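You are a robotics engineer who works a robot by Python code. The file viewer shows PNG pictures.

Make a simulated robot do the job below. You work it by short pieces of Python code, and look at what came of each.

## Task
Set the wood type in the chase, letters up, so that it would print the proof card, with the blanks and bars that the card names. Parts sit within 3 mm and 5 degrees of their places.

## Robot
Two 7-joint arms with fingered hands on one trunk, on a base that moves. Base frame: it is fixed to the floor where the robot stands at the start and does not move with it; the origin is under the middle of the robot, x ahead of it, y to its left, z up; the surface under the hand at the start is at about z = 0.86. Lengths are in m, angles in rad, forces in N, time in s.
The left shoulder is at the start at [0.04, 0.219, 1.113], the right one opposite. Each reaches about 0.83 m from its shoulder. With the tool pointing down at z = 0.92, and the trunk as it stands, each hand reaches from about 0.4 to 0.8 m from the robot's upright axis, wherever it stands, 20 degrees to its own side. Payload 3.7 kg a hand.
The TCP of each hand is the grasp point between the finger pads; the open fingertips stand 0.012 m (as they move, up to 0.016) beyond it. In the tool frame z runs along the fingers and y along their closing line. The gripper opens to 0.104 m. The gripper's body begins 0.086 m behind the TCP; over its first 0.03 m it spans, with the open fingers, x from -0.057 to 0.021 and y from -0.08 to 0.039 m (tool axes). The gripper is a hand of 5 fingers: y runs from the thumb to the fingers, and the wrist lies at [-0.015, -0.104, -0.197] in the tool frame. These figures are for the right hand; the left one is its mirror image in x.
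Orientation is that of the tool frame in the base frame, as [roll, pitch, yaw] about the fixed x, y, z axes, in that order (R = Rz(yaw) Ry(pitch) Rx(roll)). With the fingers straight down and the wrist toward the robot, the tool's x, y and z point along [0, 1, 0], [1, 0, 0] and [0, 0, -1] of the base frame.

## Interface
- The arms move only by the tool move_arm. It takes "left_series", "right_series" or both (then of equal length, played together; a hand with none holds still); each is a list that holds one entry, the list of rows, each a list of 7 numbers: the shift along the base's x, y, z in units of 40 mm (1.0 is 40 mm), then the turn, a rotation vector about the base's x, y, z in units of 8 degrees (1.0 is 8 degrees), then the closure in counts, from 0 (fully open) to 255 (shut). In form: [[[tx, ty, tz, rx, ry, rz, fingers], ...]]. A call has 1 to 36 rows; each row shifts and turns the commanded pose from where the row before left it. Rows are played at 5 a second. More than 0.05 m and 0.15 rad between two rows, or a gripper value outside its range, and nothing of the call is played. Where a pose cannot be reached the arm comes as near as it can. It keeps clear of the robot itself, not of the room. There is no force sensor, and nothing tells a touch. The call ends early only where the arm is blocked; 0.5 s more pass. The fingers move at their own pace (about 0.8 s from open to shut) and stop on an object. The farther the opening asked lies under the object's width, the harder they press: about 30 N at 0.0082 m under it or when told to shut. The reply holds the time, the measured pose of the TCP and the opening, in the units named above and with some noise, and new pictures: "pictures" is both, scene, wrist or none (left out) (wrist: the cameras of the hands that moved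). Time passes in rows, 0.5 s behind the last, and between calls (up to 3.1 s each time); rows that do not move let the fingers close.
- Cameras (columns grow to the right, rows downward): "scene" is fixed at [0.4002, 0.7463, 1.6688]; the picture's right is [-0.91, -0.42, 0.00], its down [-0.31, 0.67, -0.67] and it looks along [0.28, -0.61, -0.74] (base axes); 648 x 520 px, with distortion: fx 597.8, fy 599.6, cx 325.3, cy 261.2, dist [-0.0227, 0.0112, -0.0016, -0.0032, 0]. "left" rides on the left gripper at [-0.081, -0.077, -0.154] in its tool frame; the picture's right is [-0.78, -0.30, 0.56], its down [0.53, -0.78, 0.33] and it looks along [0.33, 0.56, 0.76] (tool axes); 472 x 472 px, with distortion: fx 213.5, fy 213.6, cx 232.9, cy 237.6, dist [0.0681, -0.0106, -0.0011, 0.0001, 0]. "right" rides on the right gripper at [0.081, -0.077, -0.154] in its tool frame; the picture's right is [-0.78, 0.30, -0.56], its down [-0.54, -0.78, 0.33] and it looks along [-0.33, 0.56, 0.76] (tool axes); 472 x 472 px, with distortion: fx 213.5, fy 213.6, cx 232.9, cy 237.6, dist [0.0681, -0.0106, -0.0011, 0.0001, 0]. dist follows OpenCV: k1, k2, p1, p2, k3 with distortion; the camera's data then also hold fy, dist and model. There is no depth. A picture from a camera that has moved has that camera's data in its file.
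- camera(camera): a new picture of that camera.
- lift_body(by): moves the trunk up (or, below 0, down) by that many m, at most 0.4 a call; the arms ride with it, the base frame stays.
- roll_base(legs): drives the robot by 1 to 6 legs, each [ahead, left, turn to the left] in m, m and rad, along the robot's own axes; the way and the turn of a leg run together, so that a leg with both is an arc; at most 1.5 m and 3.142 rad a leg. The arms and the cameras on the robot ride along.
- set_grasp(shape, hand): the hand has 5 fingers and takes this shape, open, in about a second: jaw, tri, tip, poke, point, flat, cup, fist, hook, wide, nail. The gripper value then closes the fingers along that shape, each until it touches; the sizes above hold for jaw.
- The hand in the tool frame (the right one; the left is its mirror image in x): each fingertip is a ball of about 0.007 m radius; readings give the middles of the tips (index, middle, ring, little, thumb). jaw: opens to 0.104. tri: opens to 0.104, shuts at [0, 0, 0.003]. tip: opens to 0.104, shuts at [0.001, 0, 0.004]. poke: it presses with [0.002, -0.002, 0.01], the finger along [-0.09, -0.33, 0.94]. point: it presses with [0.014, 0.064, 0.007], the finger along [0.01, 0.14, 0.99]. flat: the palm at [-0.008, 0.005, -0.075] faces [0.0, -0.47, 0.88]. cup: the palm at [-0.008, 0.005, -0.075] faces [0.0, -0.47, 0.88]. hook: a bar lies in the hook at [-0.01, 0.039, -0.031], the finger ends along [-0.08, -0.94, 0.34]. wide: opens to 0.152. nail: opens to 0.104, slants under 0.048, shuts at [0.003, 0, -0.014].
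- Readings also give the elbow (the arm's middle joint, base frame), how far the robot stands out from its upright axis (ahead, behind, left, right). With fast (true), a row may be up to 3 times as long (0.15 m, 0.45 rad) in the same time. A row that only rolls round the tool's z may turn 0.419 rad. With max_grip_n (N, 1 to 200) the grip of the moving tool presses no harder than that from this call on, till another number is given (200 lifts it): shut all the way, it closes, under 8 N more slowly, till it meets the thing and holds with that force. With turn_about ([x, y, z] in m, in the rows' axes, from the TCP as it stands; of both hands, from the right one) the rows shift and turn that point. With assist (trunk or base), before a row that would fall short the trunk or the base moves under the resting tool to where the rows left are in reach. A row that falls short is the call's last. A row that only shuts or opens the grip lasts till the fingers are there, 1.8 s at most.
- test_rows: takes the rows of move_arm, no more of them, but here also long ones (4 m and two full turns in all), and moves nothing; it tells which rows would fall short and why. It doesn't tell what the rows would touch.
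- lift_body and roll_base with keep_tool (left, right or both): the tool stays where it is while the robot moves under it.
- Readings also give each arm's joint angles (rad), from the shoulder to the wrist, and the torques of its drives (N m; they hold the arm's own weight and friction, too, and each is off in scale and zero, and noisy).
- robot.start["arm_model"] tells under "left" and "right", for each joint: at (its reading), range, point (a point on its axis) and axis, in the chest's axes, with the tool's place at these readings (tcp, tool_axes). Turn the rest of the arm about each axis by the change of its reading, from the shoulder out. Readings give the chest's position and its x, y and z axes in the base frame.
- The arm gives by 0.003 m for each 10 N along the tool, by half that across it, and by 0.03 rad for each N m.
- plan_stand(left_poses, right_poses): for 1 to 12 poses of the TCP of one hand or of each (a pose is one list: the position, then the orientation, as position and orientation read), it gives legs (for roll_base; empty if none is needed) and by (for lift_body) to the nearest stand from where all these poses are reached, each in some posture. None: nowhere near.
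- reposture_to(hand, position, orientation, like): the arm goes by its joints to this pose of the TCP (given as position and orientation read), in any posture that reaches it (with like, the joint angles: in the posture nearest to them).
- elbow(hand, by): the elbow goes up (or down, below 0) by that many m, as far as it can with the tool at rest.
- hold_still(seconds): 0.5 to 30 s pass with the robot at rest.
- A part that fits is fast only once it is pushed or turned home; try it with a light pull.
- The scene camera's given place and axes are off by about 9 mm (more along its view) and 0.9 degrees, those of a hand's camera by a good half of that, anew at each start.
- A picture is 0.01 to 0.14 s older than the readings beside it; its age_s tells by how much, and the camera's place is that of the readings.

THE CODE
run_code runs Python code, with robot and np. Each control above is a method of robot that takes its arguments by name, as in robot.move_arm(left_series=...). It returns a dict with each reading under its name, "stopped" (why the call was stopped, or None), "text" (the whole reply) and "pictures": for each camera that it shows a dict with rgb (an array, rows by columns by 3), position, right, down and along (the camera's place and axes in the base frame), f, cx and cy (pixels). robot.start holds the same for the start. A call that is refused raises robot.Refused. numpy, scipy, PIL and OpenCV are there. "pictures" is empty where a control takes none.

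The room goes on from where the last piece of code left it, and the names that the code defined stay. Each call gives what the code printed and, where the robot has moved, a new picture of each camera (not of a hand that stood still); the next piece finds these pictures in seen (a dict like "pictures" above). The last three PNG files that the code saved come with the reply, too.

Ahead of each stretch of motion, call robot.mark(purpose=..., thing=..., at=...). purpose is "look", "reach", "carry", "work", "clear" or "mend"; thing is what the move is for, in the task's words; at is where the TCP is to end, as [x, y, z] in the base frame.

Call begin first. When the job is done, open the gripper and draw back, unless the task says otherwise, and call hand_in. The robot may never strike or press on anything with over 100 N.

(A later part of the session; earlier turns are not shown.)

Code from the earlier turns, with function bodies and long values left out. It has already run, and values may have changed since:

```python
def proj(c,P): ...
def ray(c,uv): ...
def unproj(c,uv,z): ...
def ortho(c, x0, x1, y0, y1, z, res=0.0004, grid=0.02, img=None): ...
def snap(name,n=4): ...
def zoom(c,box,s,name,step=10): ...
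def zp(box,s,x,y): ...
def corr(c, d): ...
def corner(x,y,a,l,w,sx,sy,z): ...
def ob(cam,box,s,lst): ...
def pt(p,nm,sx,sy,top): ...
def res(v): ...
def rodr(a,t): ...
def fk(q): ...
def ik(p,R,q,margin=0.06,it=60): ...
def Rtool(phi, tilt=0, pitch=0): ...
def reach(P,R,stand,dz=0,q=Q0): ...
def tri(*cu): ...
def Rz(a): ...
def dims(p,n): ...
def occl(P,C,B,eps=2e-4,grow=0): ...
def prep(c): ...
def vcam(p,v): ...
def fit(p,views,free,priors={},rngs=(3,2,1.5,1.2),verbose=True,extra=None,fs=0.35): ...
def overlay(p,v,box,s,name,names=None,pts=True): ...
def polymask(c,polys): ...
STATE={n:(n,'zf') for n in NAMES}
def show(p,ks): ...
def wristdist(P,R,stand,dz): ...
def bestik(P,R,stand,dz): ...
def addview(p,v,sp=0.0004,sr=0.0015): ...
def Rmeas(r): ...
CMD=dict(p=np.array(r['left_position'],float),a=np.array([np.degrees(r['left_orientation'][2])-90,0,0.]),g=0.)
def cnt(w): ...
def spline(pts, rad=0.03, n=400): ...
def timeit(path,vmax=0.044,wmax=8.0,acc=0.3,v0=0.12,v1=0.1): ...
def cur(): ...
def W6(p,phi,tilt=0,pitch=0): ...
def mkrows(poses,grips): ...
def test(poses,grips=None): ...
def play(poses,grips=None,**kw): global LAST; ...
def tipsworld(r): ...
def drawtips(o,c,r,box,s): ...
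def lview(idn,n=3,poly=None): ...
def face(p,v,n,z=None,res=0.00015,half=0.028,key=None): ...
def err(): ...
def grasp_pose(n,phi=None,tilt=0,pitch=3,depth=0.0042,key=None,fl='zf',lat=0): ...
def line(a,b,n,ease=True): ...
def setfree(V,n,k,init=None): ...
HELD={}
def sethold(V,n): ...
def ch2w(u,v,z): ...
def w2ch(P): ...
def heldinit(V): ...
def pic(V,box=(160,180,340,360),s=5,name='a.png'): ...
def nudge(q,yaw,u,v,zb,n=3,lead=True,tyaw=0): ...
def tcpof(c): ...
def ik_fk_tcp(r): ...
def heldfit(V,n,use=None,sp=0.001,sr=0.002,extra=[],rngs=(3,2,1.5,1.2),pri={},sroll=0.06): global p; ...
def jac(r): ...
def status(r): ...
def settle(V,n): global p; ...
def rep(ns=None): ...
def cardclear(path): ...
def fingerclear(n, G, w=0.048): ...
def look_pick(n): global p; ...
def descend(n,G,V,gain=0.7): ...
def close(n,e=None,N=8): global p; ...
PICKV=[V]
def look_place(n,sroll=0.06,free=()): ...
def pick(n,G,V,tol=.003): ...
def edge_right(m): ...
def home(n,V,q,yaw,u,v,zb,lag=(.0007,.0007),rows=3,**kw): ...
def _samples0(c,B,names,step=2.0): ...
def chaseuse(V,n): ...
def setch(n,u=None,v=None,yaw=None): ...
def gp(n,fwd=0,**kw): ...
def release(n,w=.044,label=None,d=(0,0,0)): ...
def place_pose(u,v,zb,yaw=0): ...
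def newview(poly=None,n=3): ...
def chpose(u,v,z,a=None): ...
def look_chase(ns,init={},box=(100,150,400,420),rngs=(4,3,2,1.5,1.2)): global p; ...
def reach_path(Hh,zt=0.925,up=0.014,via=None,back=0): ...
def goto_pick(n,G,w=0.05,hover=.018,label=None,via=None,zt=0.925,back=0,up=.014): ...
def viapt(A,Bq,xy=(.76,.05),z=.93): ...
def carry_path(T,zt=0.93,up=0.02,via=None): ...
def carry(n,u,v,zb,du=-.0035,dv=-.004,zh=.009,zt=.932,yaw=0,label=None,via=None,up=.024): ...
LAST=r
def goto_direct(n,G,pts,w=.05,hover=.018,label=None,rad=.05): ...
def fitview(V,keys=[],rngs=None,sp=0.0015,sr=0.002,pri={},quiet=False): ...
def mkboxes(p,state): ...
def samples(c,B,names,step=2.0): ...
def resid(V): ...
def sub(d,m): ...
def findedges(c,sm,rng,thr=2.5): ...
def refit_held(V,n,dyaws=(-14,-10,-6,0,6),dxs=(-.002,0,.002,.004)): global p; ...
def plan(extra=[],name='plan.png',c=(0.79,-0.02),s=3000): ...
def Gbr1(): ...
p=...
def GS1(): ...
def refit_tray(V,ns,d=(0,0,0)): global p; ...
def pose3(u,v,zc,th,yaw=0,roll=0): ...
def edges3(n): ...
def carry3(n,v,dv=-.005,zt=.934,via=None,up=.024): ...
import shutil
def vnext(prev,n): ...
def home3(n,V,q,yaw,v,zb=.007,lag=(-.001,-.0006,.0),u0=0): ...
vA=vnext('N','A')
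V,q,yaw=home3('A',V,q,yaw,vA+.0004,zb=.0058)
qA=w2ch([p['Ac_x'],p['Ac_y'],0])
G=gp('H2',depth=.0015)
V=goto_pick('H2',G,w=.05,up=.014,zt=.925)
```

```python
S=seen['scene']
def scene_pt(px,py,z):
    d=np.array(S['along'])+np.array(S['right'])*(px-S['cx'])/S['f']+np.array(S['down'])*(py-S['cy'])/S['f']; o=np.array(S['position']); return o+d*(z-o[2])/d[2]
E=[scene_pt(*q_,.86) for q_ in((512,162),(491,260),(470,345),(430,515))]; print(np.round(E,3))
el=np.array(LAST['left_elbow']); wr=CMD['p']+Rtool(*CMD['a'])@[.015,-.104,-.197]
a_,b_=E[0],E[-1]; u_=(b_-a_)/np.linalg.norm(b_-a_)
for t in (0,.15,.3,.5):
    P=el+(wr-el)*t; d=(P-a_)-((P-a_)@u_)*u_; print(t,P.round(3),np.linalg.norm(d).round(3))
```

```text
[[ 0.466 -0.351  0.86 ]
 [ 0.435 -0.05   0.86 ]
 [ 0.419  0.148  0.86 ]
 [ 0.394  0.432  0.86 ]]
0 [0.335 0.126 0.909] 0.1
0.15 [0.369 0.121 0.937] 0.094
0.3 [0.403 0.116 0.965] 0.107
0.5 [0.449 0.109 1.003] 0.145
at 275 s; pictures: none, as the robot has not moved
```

```python
G=gp('H2',depth=.0015); V=pick('H2',G,V); shutil.copy('a.png','b.png')
vH=vnext('A','H2'); print(vH)
V,q,yaw=carry3('H2',vH,dv=-.0055)
```

```text
t 276.1 stop None pos [0.6717, 0.0532, 0.8887] err mm [ 0.2 -0.9  1.3] deg [-0.29  0.28  0.06] w 0.0493 tips [-0.0001, 0.0317, 0.0041] [0.0006, -0.0326, 0.0031] q [-0.143, 0.319, 0.728, 2.182, 0.463, -1.546, -0.033] tau [2.22, 5.27, 3.57, 4.04, -0.03, 0.9, -0.01] elb [0.3203, 0.1258, 0.9069] chest [0.1248, -0.1395, 1.2087] R [0.4036, -0.5399, 1.2225]
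tcp by picture [0.6717 0.0546 0.8877] - cmd [0.2 0.5 0.3] - camdata [-0.5 -0.1 -0.4] rot-cmd [-0.23  0.4  -0.05] n 696
   inliers 627, median 0.19 px
off the grasp pose (tool x,y; up) mm [ 0.6 -0.5  0.7]
t 277.2 stop None pos [0.6717, 0.0532, 0.8889] err mm [ 0.2 -0.9  1.5] deg [-0.29  0.28  0.06] w 0.0362 tips [-0.0002, 0.025, 0.0038] [-0.0003, -0.0262, 0.0032] q [-0.143, 0.318, 0.728, 2.182, 0.463, -1.546, -0.031] tau [2.42, 5.65, 3.63, 3.91, -0.09, 0.83, 0.0] elb [0.3203, 0.1258, 0.9069] chest [0.1249, -0.1394, 1.2087] R [0.4036, -0.5398, 1.2225]
tcp by picture [0.6716 0.0546 0.8879] - cmd [0.  0.5 0.5] - camdata [-0.6 -0.1 -0.4] rot-cmd [-0.23  0.38 -0.01] n 646
   inliers 578, median 0.17 px
held H2 [-0.7 -0.3 12.8]
yaw to hand -0.3
-0.033785462012151546
10 card (0.141, 0, 6) every row is in reach [ 7.8 -0.3 -3.3]
t 280.4 stop None pos [0.5437, 0.2468, 0.8995] err mm [-0.3  1.2  0.3] deg [-0.07  0.37  0.07] w 0.034 tips [0.0002, 0.0235, 0.0041] [-0.0003, -0.0262, 0.0032] q [-0.548, 0.243, 1.349, 2.232, 0.789, -1.602, -0.059] tau [-3.54, 5.39, 4.9, 2.94, -0.16, 0.78, 0.0] elb [0.21, 0.1836, 0.9401] chest [0.1251, -0.1393, 1.2088] R [0.4014, -0.5383, 1.228]
tcp by picture [0.5439 0.2476 0.8999] - cmd [-0.1  1.9  0.7] - camdata [-0.   0.3 -0.8] rot-cmd [ 0.02  0.24 -0.01] n 409
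   inliers 331, median 0.18 px
held H2 [-0.5 -0.7 12.8]
in chase u,v,foot mm [-59.17 -37.21  15.2 ] yaw 0.4 pitch 6.2 roll -0.7 sd [ 0.3  0.3  0.5 11.1 11.7 38.8]
front foot corners L,R [[-40.6, -21.4, 12.9], [-40.3, -53.0, 13.3]]
back foot corners L,R [[-80.2, -21.7, 17.2], [-79.9, -53.2, 17.6]]
at 280 s; pictures: scene, right, left, b.png, a.png
```

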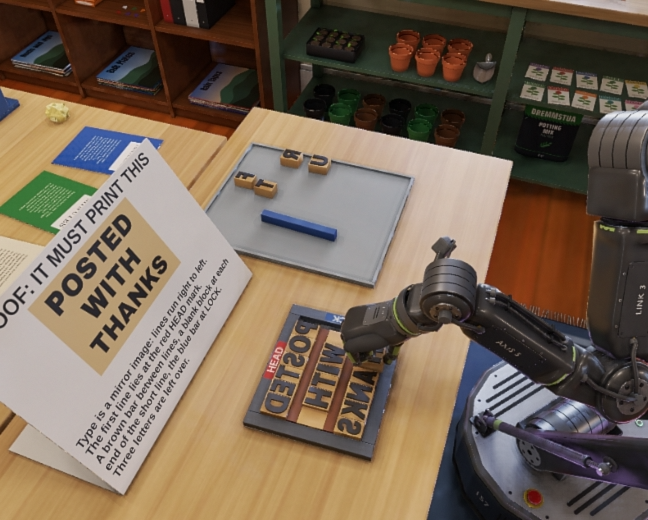

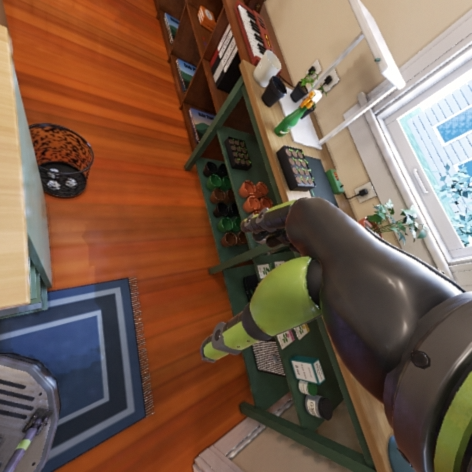

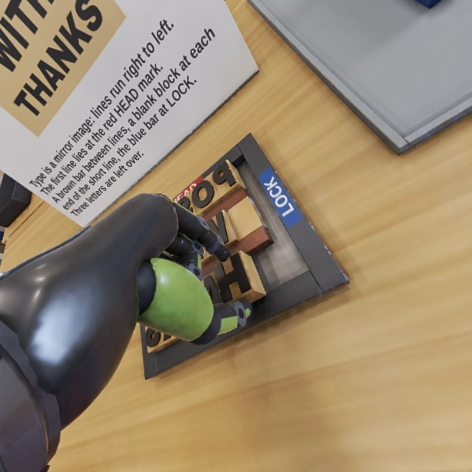

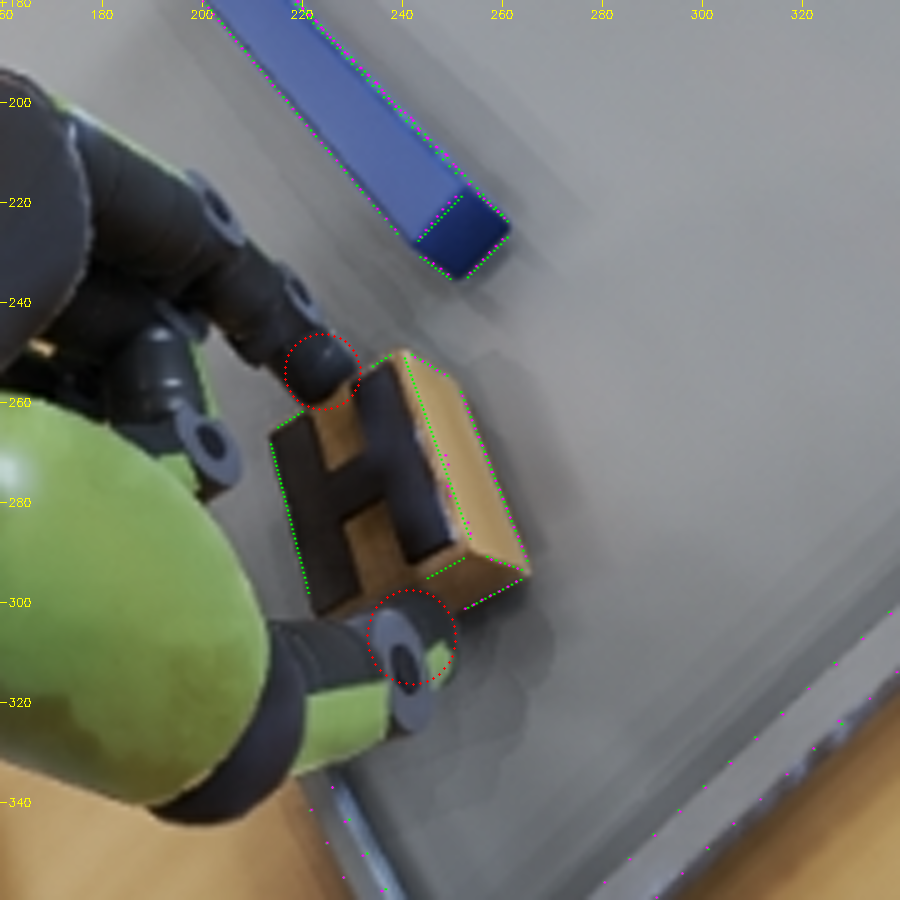

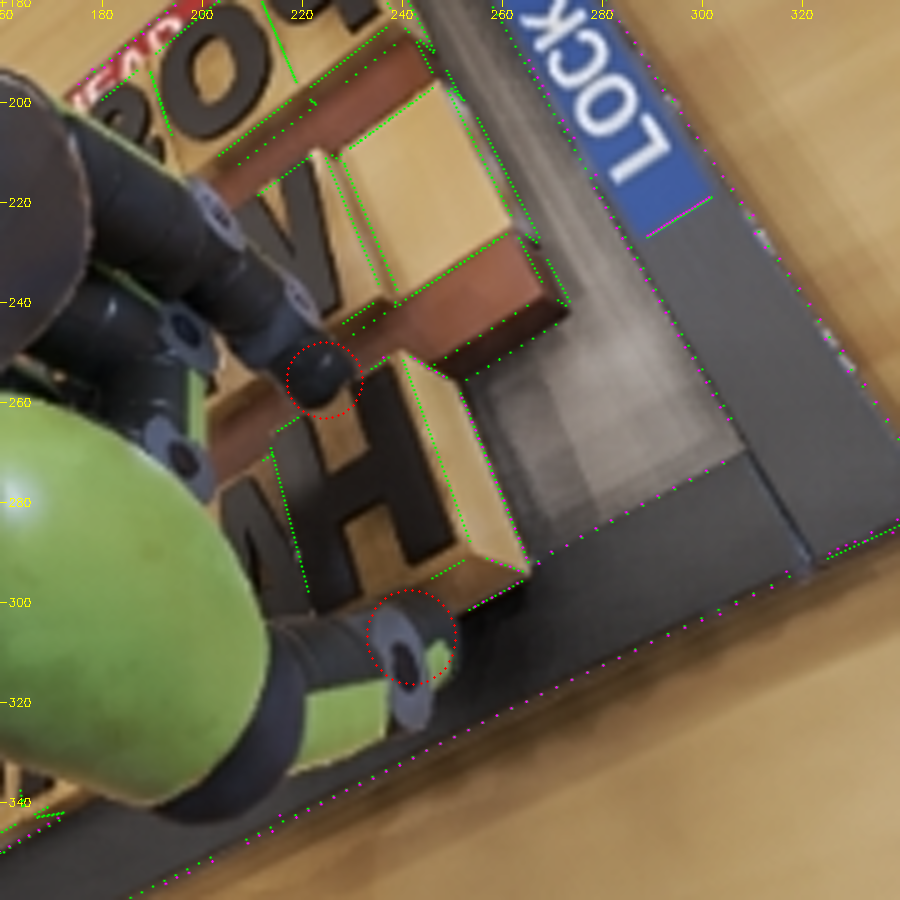

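```python
V,q,yaw=home3('H2',V,q,yaw,vH+.0002,zb=.0052,lag=(-.0007,-.0006,0))
```

```text
[ 7.8 -0.2  2.7]
t 281.8 stop None pos [0.5453, 0.25, 0.8902] err mm [ 0.2 -0.8  0.2] deg [-0.31  0.01 -0.13] w 0.0335 tips [0.0002, 0.0235, 0.0041] [-0.0003, -0.0262, 0.0032] q [-0.536, 0.145, 1.365, 2.232, 0.796, -1.456, -0.152] tau [-4.44, 4.76, 5.18, 3.44, -0.44, 0.97, -0.02] elb [0.1923, 0.1611, 0.9352] chest [0.1239, -0.1385, 1.2087] R [0.4009, -0.5388, 1.228]
tcp by picture [0.5459 0.251  0.8899] - cmd [ 0.9  0.2 -0.1] - camdata [ 0.8  0.5 -1.3] rot-cmd [-0.11  0.11 -0.22] n 441
   inliers 391, median 0.16 px
held H2 [-1.2 -1.2 12.8]
in chase u,v,foot mm [-55.88 -34.8    5.06] yaw 0.0 pitch 0.1 roll 1.5 sd [ 0.5  0.3  0.5 11.4 11.7 19.3]
front foot corners L,R [[-36.0, -18.8, 5.4], [-36.0, -50.3, 4.6]]
back foot corners L,R [[-75.8, -18.8, 5.5], [-75.8, -50.3, 4.7]]
tcp z 0.8898937254943557
at 282 s; pictures: scene, left, a.png
```

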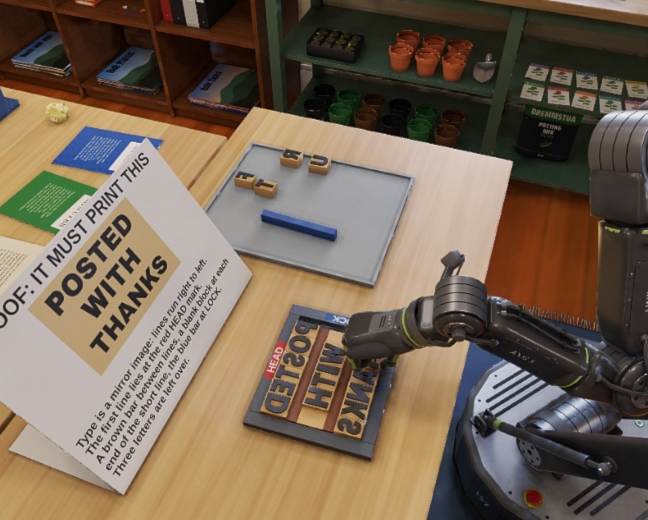

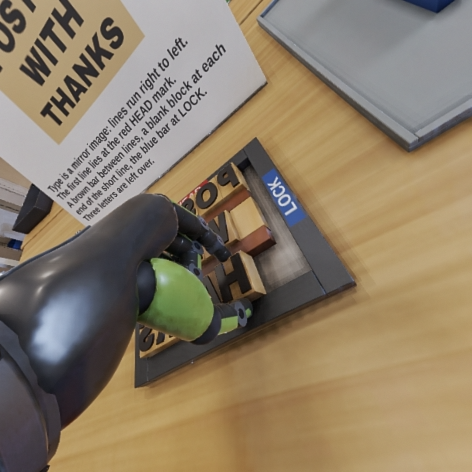

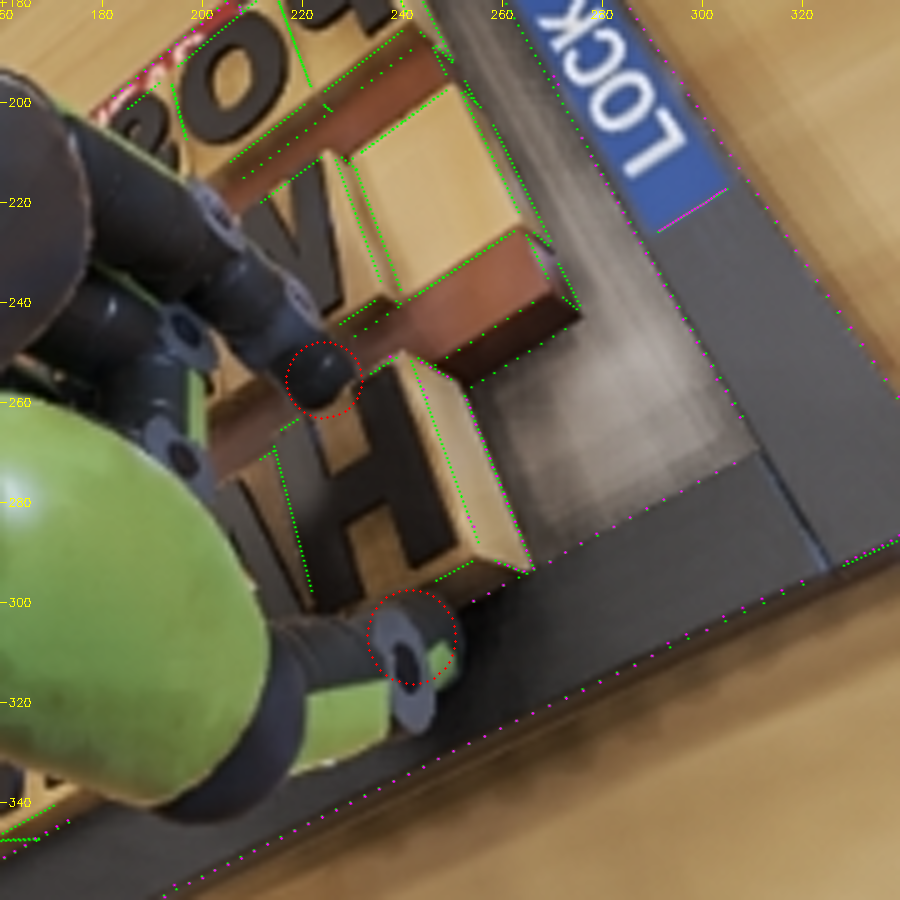

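```python
V=release('H2',w=.0435,d=(0,.0012,.0003))
B=mkboxes(p,STATE); cT,RT,hT=B['T1']; cF,RF,hF=B['F']
print('F back-left corner in T frame',(((cF+RF@(hF*[-1,1,0]))-cT)@RT*1000).round(1))
for rot,lat in ((0,.008),(6,.006),(11,.0035)):
    G=gp('T1',phi=np.degrees(p['T1_a'])+rot,depth=.0015,lat=lat,fwd=-.0012); R=Rtool(*G[3:]); w=.047
    ti=G[:3]+R@[0,w/2+.0078,.004]; tt=G[:3]+R@[0,-w/2-.008,.003]
    print(rot,lat,'index',((ti-cT)@RT*1000).round(1),'thumb',((tt-cT)@RT*1000).round(1),'to F',np.linalg.norm(np.maximum(np.abs((ti-cF)@RF)-hF,0)).round(4))
    Hh=G+[0,0,.018,0,0,0]; path=reach_path(Hh); print(test(np.vstack([path,G]))['text'].split('\n')[0],cardclear(path))
    print(test(np.array([chpose(-.058,-.064,.90,[7.5+rot,0,-3.3]),chpose(-.055,-.058,.890,[7.5+rot,0,3])]))['text'].split('\n')[0])
print([ (j['range']) for j in robot.start['arm_model']['left']['joints']] if 'joints' in robot.start['arm_model']['left'] else robot.start['arm_model']['left'])
```

```text
t 282.2 stop None pos [0.5464, 0.2503, 0.8915] err mm [ 1.5 -1.6  1.2] deg [-0.32  0.07 -0.3 ] w 0.0336 tips [0.0002, 0.0235, 0.0041] [-0.0009, -0.0263, 0.0039] q [-0.539, 0.145, 1.368, 2.231, 0.799, -1.456, -0.154] tau [-4.65, 5.37, 5.97, 2.57, -0.64, 0.93, -0.09] elb [0.1942, 0.1598, 0.9352] chest [0.1243, -0.1386, 1.2087] R [0.4032, -0.5409, 1.2273]
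t 283.5 stop None pos [0.5454, 0.2517, 0.8897] err mm [ 0.5 -0.2 -0.6] deg [-0.16  0.15 -0.07] w 0.0427 tips [0.0001, 0.0289, 0.0043] [0.0004, -0.0295, 0.0028] q [-0.539, 0.147, 1.368, 2.229, 0.799, -1.456, -0.154] tau [-3.76, 4.64, 4.39, 3.79, -0.06, 0.76, 0.01] elb [0.1896, 0.16, 0.9356] chest [0.1242, -0.138, 1.2087] R [0.4022, -0.5392, 1.2289]
tcp by picture [0.5453 0.2534 0.8902] - cmd [ 0.4  1.4 -0.1] - camdata [ 1.9  0.3 -1. ] rot-cmd [-0.05  0.18 -0.18] n 445
   inliers 382, median 0.19 px
H2 u -55.2 (-35.2..-75.1) v -34.7 (-18.9..-50.5) yaw -0.0
F back-left corner in T frame [29.8  2.5  0. ]
0 0.008 index [30.1  8.1  9.5] thumb [-32.7   8.1   7.2] to F 0.0055
every row is in reach (0.081, 8, 6)
every row is in reach
6 0.006 index [29.3  9.2  9.5] thumb [-33.1   2.7   7.2] to F 0.0067
every row is in reach (0.084, 8, 6)
every row is in reach
11 0.0035 index [28.8  9.3  9.5] thumb [-32.8  -2.7   7.2] to F 0.0068
every row is in reach (0.087, 7, 0)
every row is in reach
{'at': [1.43047, 0.74054, -0.71244, 1.75545, 1.05034, -1.89054, 0.68225], 'range': [[-1.15192, 2.96706], [-0.40143, 2.56563], [-2.56563, 2.56563], [0.03491, 2.51327], [-2.86234, 2.86234], [-2.00713, 2.00713], [-3.00197, 3.00197]], 'point': [[0.0404, 0.1527, -0.0054], [0.0404, 0.2213, -0.0056], [0.11, 0.2854, -0.0155], [0.2831, 0.4256, -0.0251], [0.3369, 0.3811, 0.0406], [0.4164, 0.2623, 0.1791], [0.4495, 0.2622, 0.1352]], 'axis': [[0.0, -1.0, 0.0019], [0.1403, 0.0019, 0.9901], [-0.7308, -0.6745, 0.1048], [0.4138, -0.5599, -0.7178], [-0.3995, 0.5968, -0.6958], [-0.5039, -0.777, -0.3772], [-0.6014, 0.0022, 0.7989]], 'slides': [False, False, False, False, False, False, False], 'tcp': [0.5207, 0.2468, -0.0181], 'tool_axes': [[0.0002, 1.0, -0.0026], [1.0, -0.0002, -0.0005], [-0.0005, -0.0026, -1.0]]}
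at 284 s; pictures: scene, left, a.png
```

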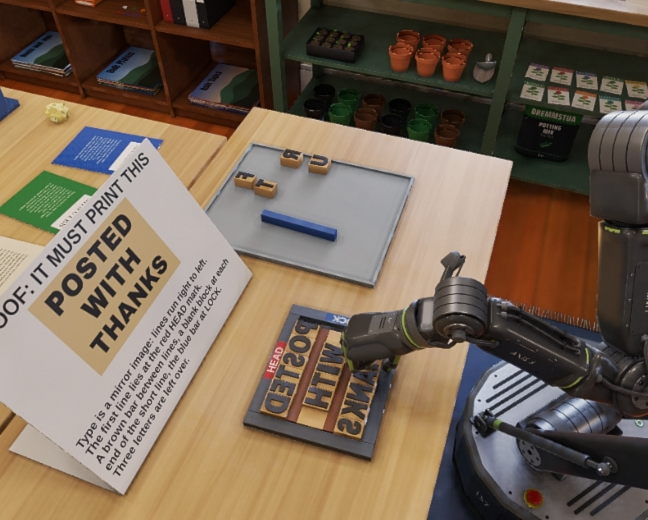

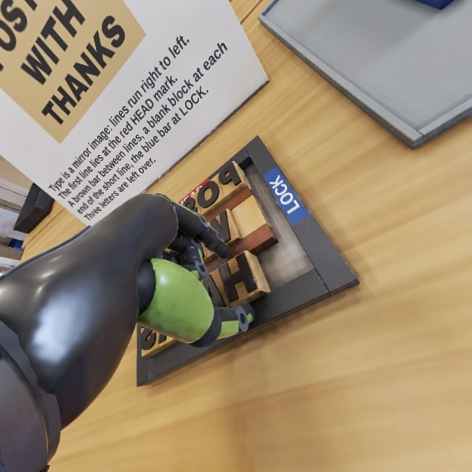

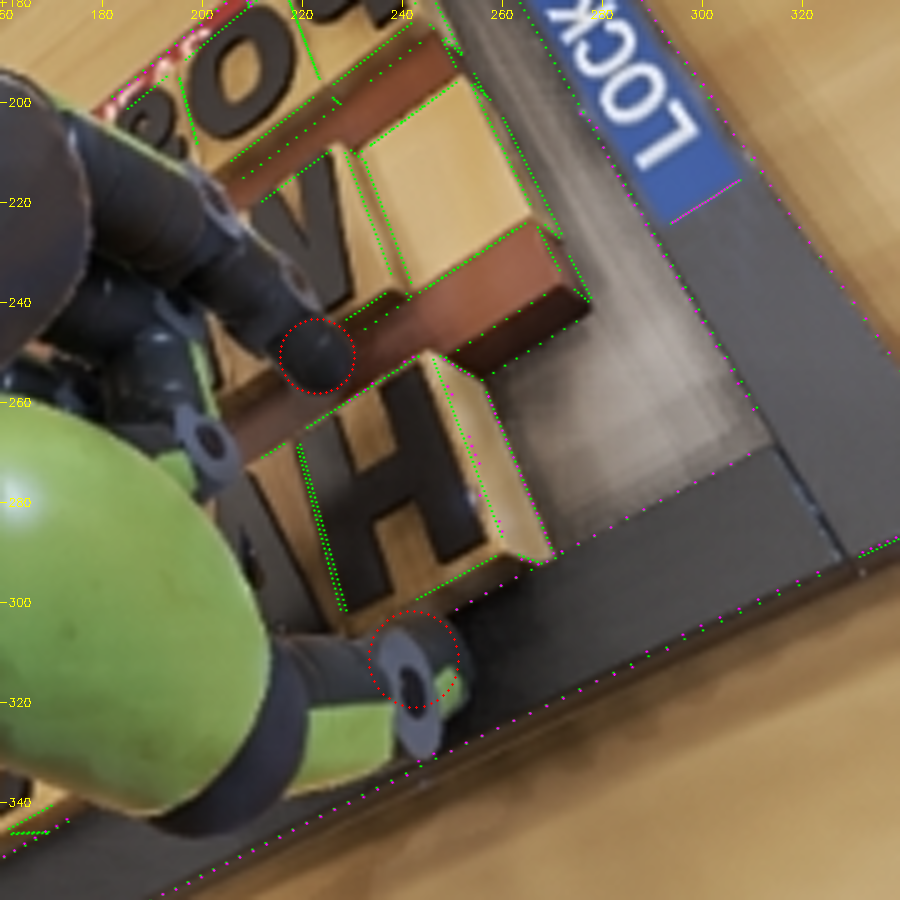

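```python
def GT1(): return gp('T1',phi=np.degrees(p['T1_a'])+11,depth=.0017,lat=.0037,fwd=-.0014)
G=GT1()
V=goto_pick('T1',G,w=.047,up=.014,zt=.925)
refit_tray(V,['F'])
```

```text
14 card (0.087, 7, 0) every row is in reach
t 287.5 stop None pos [0.886, -0.0485, 0.9025] err mm [ 1.4 -2.1 -2.3] deg [0.02 0.4  0.15] w 0.0463 tips [0.0006, 0.0307, 0.0037] [0.0003, -0.0306, 0.0026] q [0.614, 0.494, 0.087, 1.323, -0.019, -1.421, 0.581] tau [11.6, 5.77, 3.25, 4.6, -0.54, 0.68, 0.01] elb [0.5137, 0.046, 0.987] chest [0.1268, -0.1405, 1.208] R [0.4021, -0.5406, 1.2226]
tcp by picture [ 0.8864 -0.0484  0.9032] - cmd [ 1.8 -2.  -1.6] - camdata [ 1.2 -0.1  0.4] rot-cmd [0.04 0.38 0.12] n 454
   inliers 439, median 0.14 px
T1 moved by fit [ 0.3  0.3 -0.1]
['F'] [[ 0.   0.2 -0.1]]
at 288 s; pictures: scene, right, left, a.png
```

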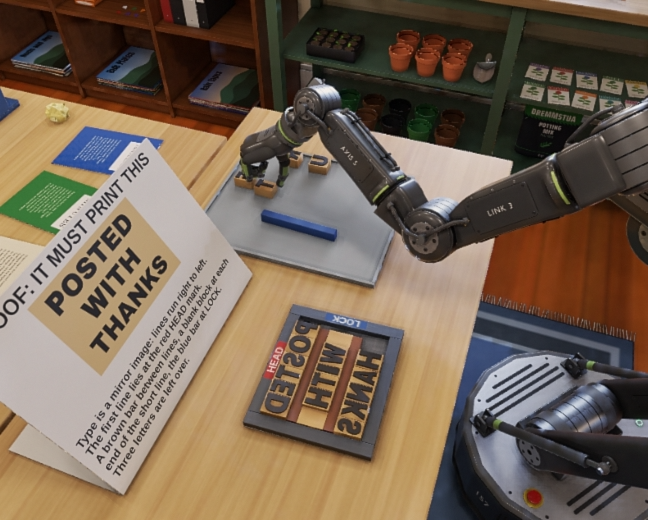

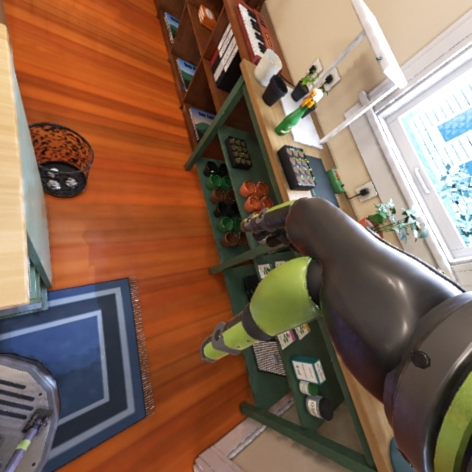

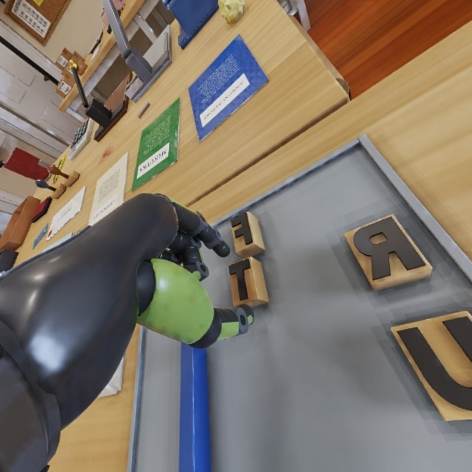

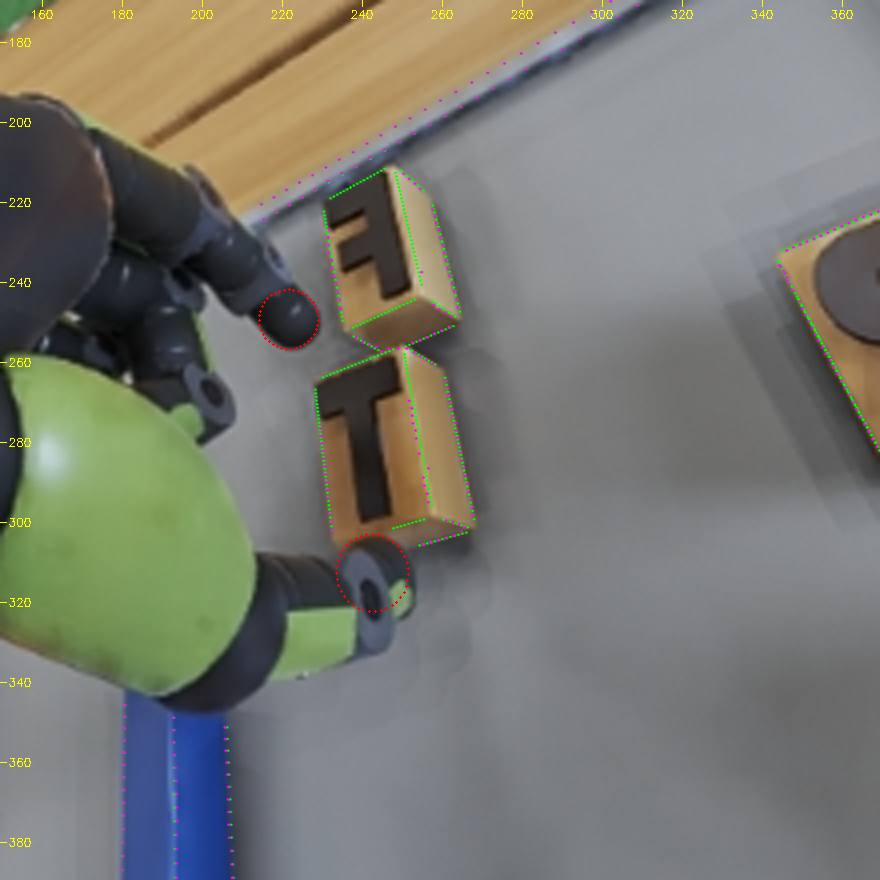

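```python
G=GT1()
V,e=descend('T1',G,V,gain=0.55)
pic(V,(170,180,320,330),6,'b.png')
if np.abs(e[:2]).max()<.002 and abs(e[2])<.003:
    V=close('T1',e); PICKV.append(V); print(HELD)
```

```text
t 288.4 stop None pos [0.8814, -0.0456, 0.8868] err mm [-2.4 -0.7 -0.9] deg [0.02 0.4  0.22] w 0.0463 tips [0.0006, 0.0307, 0.0037] [0.0003, -0.0306, 0.0026] q [0.581, 0.489, 0.094, 1.316, -0.021, -1.384, 0.592] tau [11.4, 5.78, 3.63, 5.23, -0.54, 0.73, 0.04] elb [0.5067, 0.0427, 0.9821] chest [0.1268, -0.1404, 1.208] R [0.4021, -0.5406, 1.2226]
tcp by picture [ 0.8841 -0.0452  0.8863] - cmd [ 0.2 -0.3 -1.4] - camdata [0.3 0.1 0.1] rot-cmd [0.02 0.38 0.08] n 505
   inliers 483, median 0.15 px
off the grasp pose (tool x,y; up) mm [ 1.  -0.6 -0.5]
t 289.7 stop None pos [0.8815, -0.0457, 0.8869] err mm [-2.3 -0.8 -0.8] deg [0.02 0.4  0.22] w 0.0374 tips [0.0, 0.0247, 0.0039] [-0.0003, -0.0259, 0.0028] q [0.581, 0.489, 0.094, 1.316, -0.021, -1.384, 0.592] tau [11.23, 5.92, 3.33, 4.74, -0.58, 0.75, 0.01] elb [0.5067, 0.0427, 0.9821] chest [0.1268, -0.1405, 1.208] R [0.4022, -0.5406, 1.2226]
tcp by picture [ 0.8841 -0.0453  0.8865] - cmd [ 0.3 -0.4 -1.2] - camdata [0.4 0.  0.2] rot-cmd [0.02 0.34 0.08] n 473
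   inliers 456, median 0.15 px
held T1 [-4.4 -0.1 11.4]
yaw to hand -7.9
{'n': 'T1', 't': array([-0.00441053, -0.00010352,  0.01139454]), 'R': array([[-0.13840578,  0.99037424,  0.00164193],
       [ 0.98930676,  0.13817922,  0.04667581],
       [ 0.04599964,  0.00808457, -0.99890874]])}
at 290 s; pictures: scene, left, b.png, a.png
```

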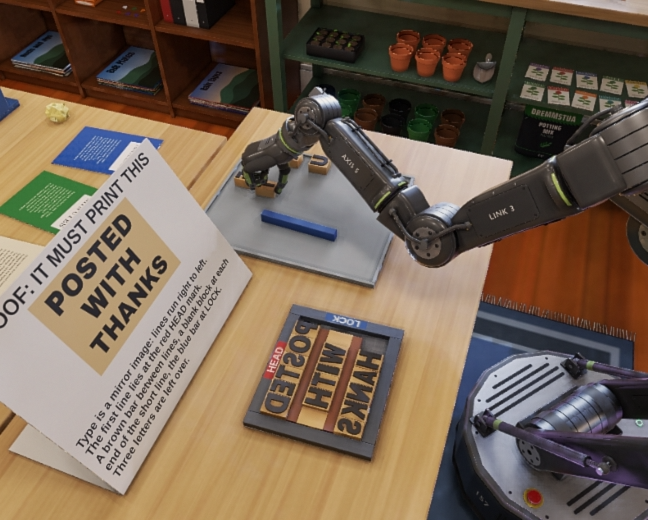

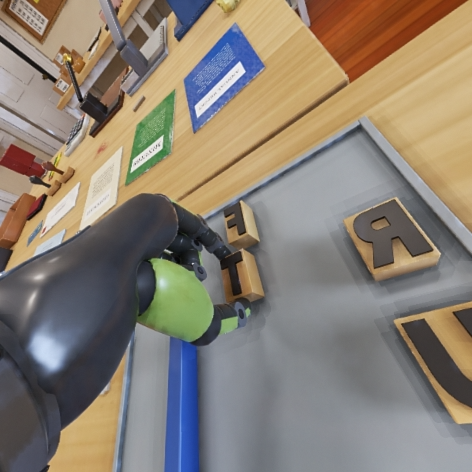

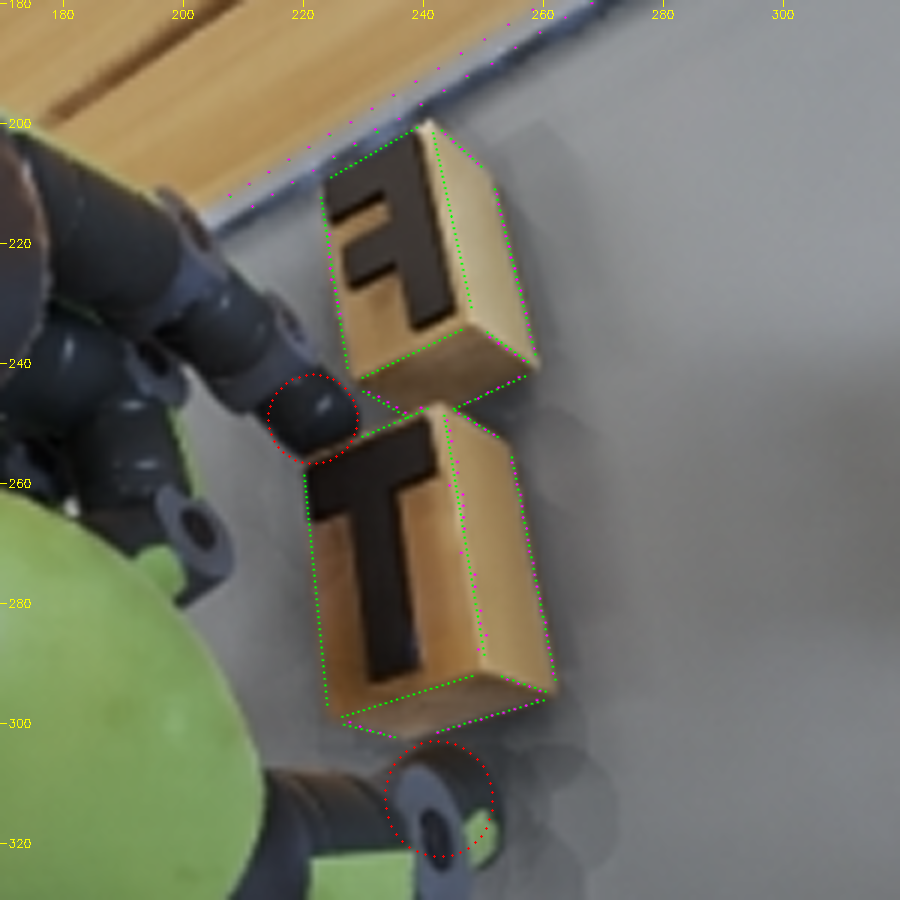

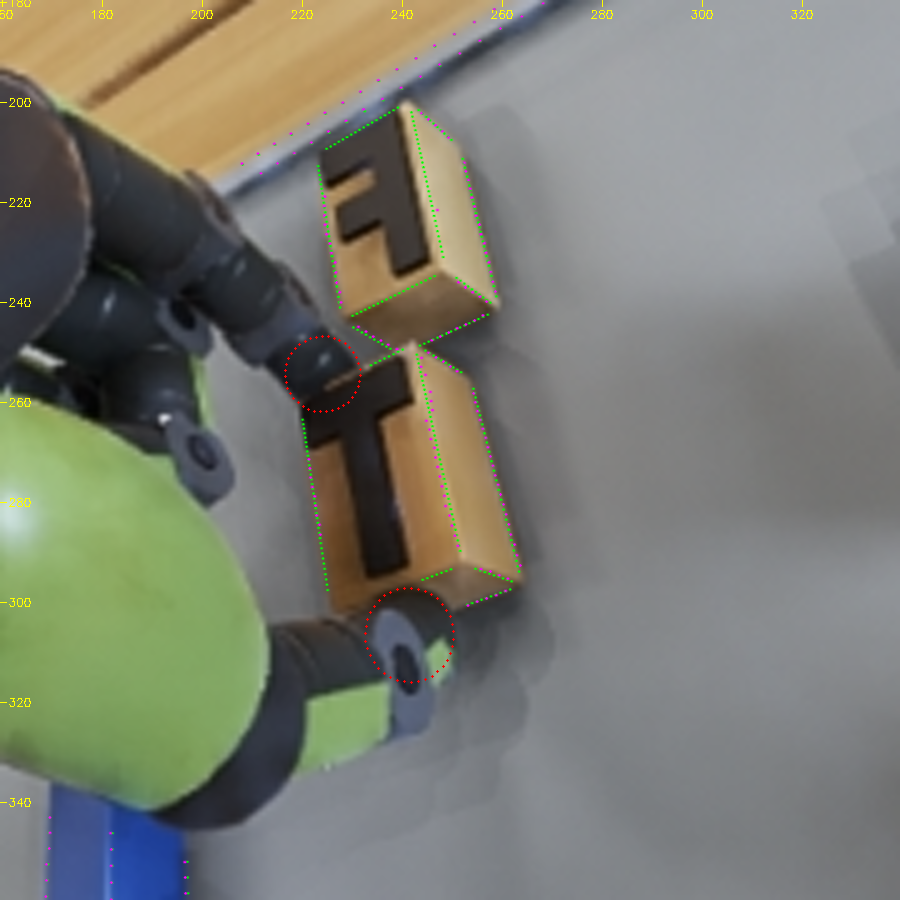

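```python
vT=vnext('H2','T1'); print(vT)
V,q,yaw=carry3('T1',vT,dv=-.0055)
```

```text
-0.06335834527366527
14 card (0.095, 4, 6) every row is in reach [15.4  0.9 -3.3]
t 293.0 stop None pos [0.5438, 0.2207, 0.901] err mm [-2.8  1.   3.1] deg [0.1  0.06 0.04] w 0.0369 tips [0.0, 0.0247, 0.0039] [-0.0003, -0.0259, 0.0028] q [-0.555, 0.227, 1.236, 2.346, 0.63, -1.621, 0.166] tau [-3.62, 4.66, 4.79, 3.49, -0.34, 0.62, 0.05] elb [0.2066, 0.1821, 0.9408] chest [0.1233, -0.1394, 1.2085] R [0.4023, -0.5388, 1.2274]
tcp by picture [0.5454 0.2217 0.9013] - cmd [-1.1  2.   3.4] - camdata [ 0.9  0.8 -0.8] rot-cmd [0.08 0.06 0.03] n 341
   inliers 297, median 0.23 px
held T1 [-4.4 -0.5 11.4]
in chase u,v,foot mm [-60.1  -66.69  17.97] yaw 1.0 pitch 6.0 roll -1.6 sd [ 0.3  0.3  0.5 11.5 11.4 13.6]
front foot corners L,R [[-41.6, -53.8, 15.6], [-41.1, -79.5, 16.3]]
back foot corners L,R [[-81.2, -54.4, 19.8], [-80.7, -80.2, 20.5]]
at 293 s; pictures: scene, right, left, a.png
```

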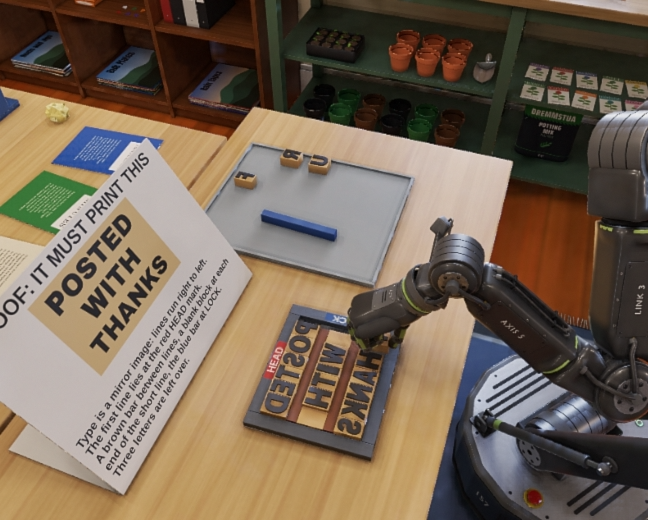

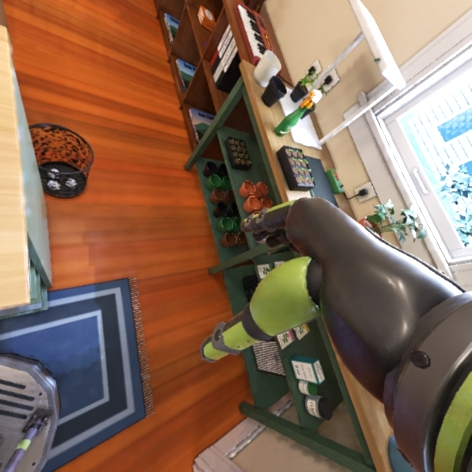

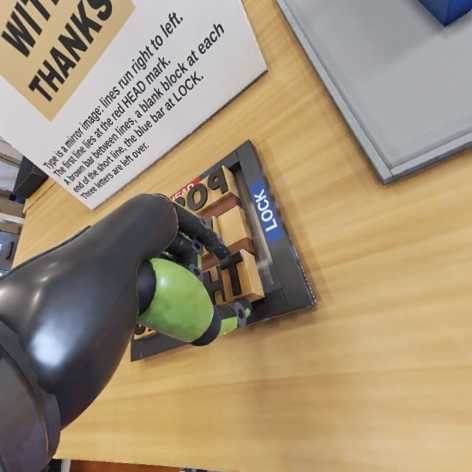

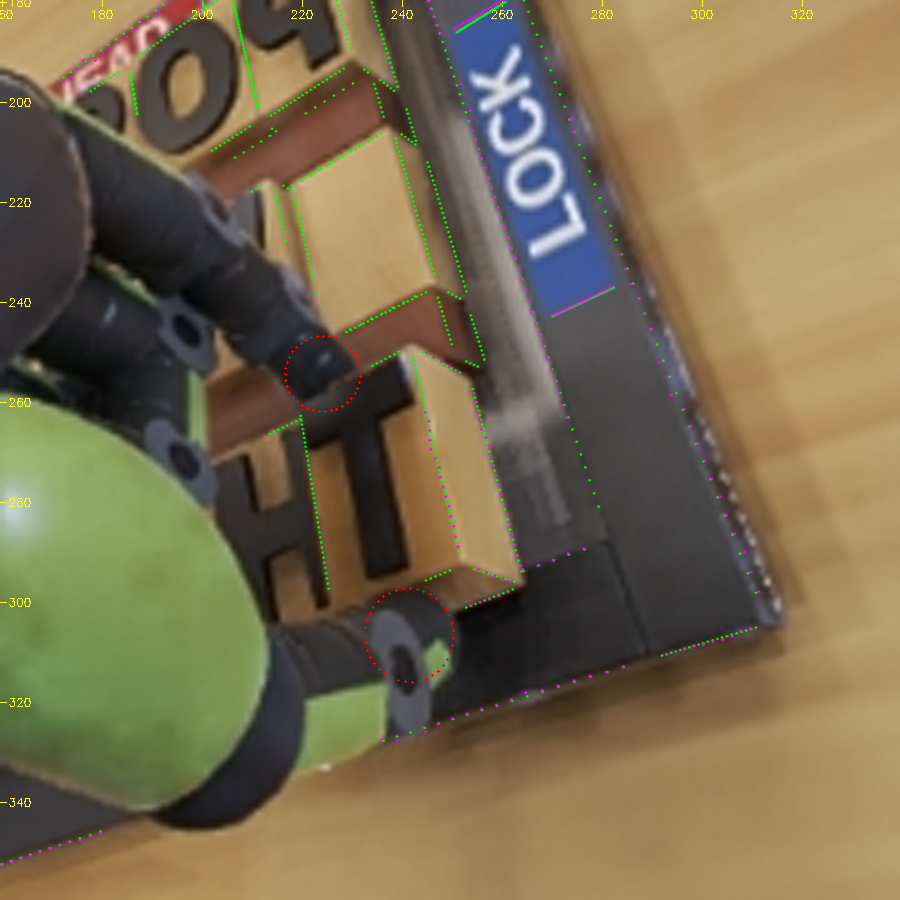

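```python
V,q,yaw=home3('T1',V,q,yaw,vT+.001,zb=.0066,lag=(-.0004,-.0004,0))
```

```text
[14.2  0.3  2.7]
t 294.5 stop None pos [0.5463, 0.2266, 0.8954] err mm [-1.7  0.6  5.4] deg [-0.15  0.17 -0.05] w 0.0369 tips [0.0, 0.0247, 0.0039] [-0.0003, -0.0259, 0.0028] q [-0.564, 0.133, 1.258, 2.342, 0.642, -1.459, 0.075] tau [-4.47, 4.01, 4.82, 2.58, -0.62, 0.81, -0.11] elb [0.1834, 0.1588, 0.9352] chest [0.1231, -0.1398, 1.2085] R [0.402, -0.5392, 1.2272]
tcp by picture [0.5478 0.2269 0.8944] - cmd [-0.1  0.9  4.4] - camdata [ 0.3  0.2 -0.1] rot-cmd [-0.15  0.17 -0.1 ] n 371
   inliers 324, median 0.19 px
held T1 [-5.1 -0.7 11.3]
in chase u,v,foot mm [-56.07 -62.6   11.08] yaw 0.1 pitch 0.3 roll -4.4 sd [ 0.4  0.3  0.5 11.8 11.5 13.2]
front foot corners L,R [[-36.2, -50.5, 10.0], [-36.2, -76.2, 12.0]]
back foot corners L,R [[-76.1, -50.6, 10.2], [-76.0, -76.3, 12.2]]
tcp z 0.894422161629719
at 294 s; pictures: scene, left, a.png
```

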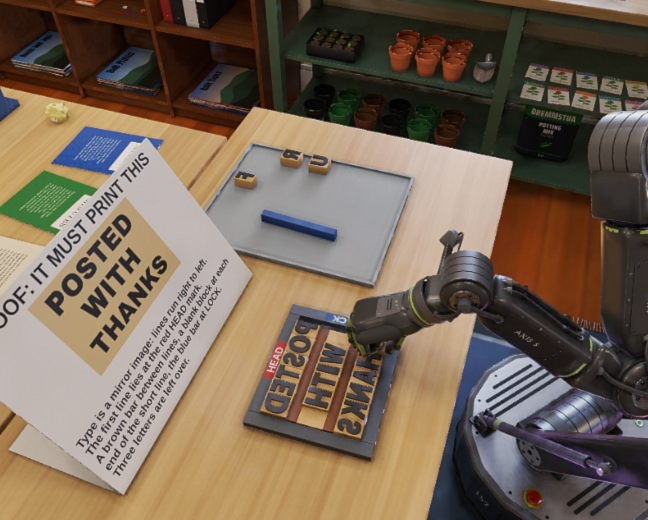

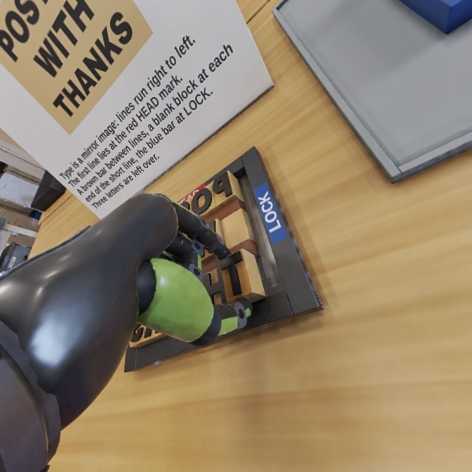

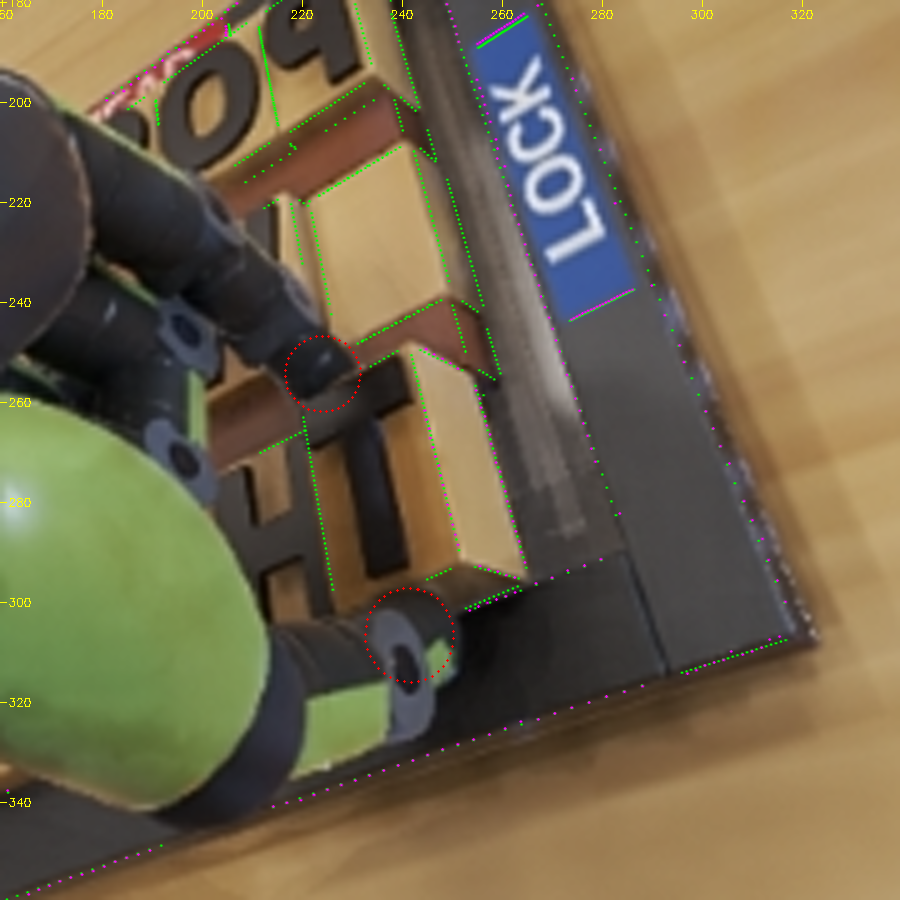

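```python
a=cur(); b=a.copy(); b[:3]+=Rz(p['c_a'])@[.0003,0,-.0040]
play(line(a,b,2)); V,q,yaw=look_place('T1'); edges3('T1'); print(V['tcp'])
```

```text
t 295.3 stop None pos [0.5473, 0.2252, 0.8916] err mm [-1.  -0.9  5.6] deg [-0.12  0.29  0.  ] w 0.0369 tips [0.0, 0.0247, 0.0039] [-0.0003, -0.0259, 0.0028] q [-0.562, 0.127, 1.251, 2.335, 0.637, -1.447, 0.068] tau [-3.83, 3.74, 5.59, 2.62, -0.93, 0.81, -0.14] elb [0.183, 0.1588, 0.9332] chest [0.1232, -0.1389, 1.2085] R [0.4017, -0.5409, 1.2281]
tcp by picture [0.548  0.2271 0.8907] - cmd [-0.3  1.   4.6] - camdata [ 1.1  0.5 -1.2] rot-cmd [-0.16  0.25 -0.08] n 371
   inliers 324, median 0.18 px
held T1 [-5.4 -0.3 11.3]
in chase u,v,foot mm [-55.46 -62.71   7.33] yaw 0.0 pitch 0.3 roll -3.6 sd [ 0.3  0.3  0.5 11.4 11.3 13.4]
front foot corners L,R [[-35.6, -50.5, 6.4], [-35.6, -76.2, 8.1]]
back foot corners L,R [[-75.4, -50.5, 6.6], [-75.4, -76.2, 8.3]]
[0.54798154 0.22710563 0.89065549]
at 295 s; pictures: scene, left, a.png
```

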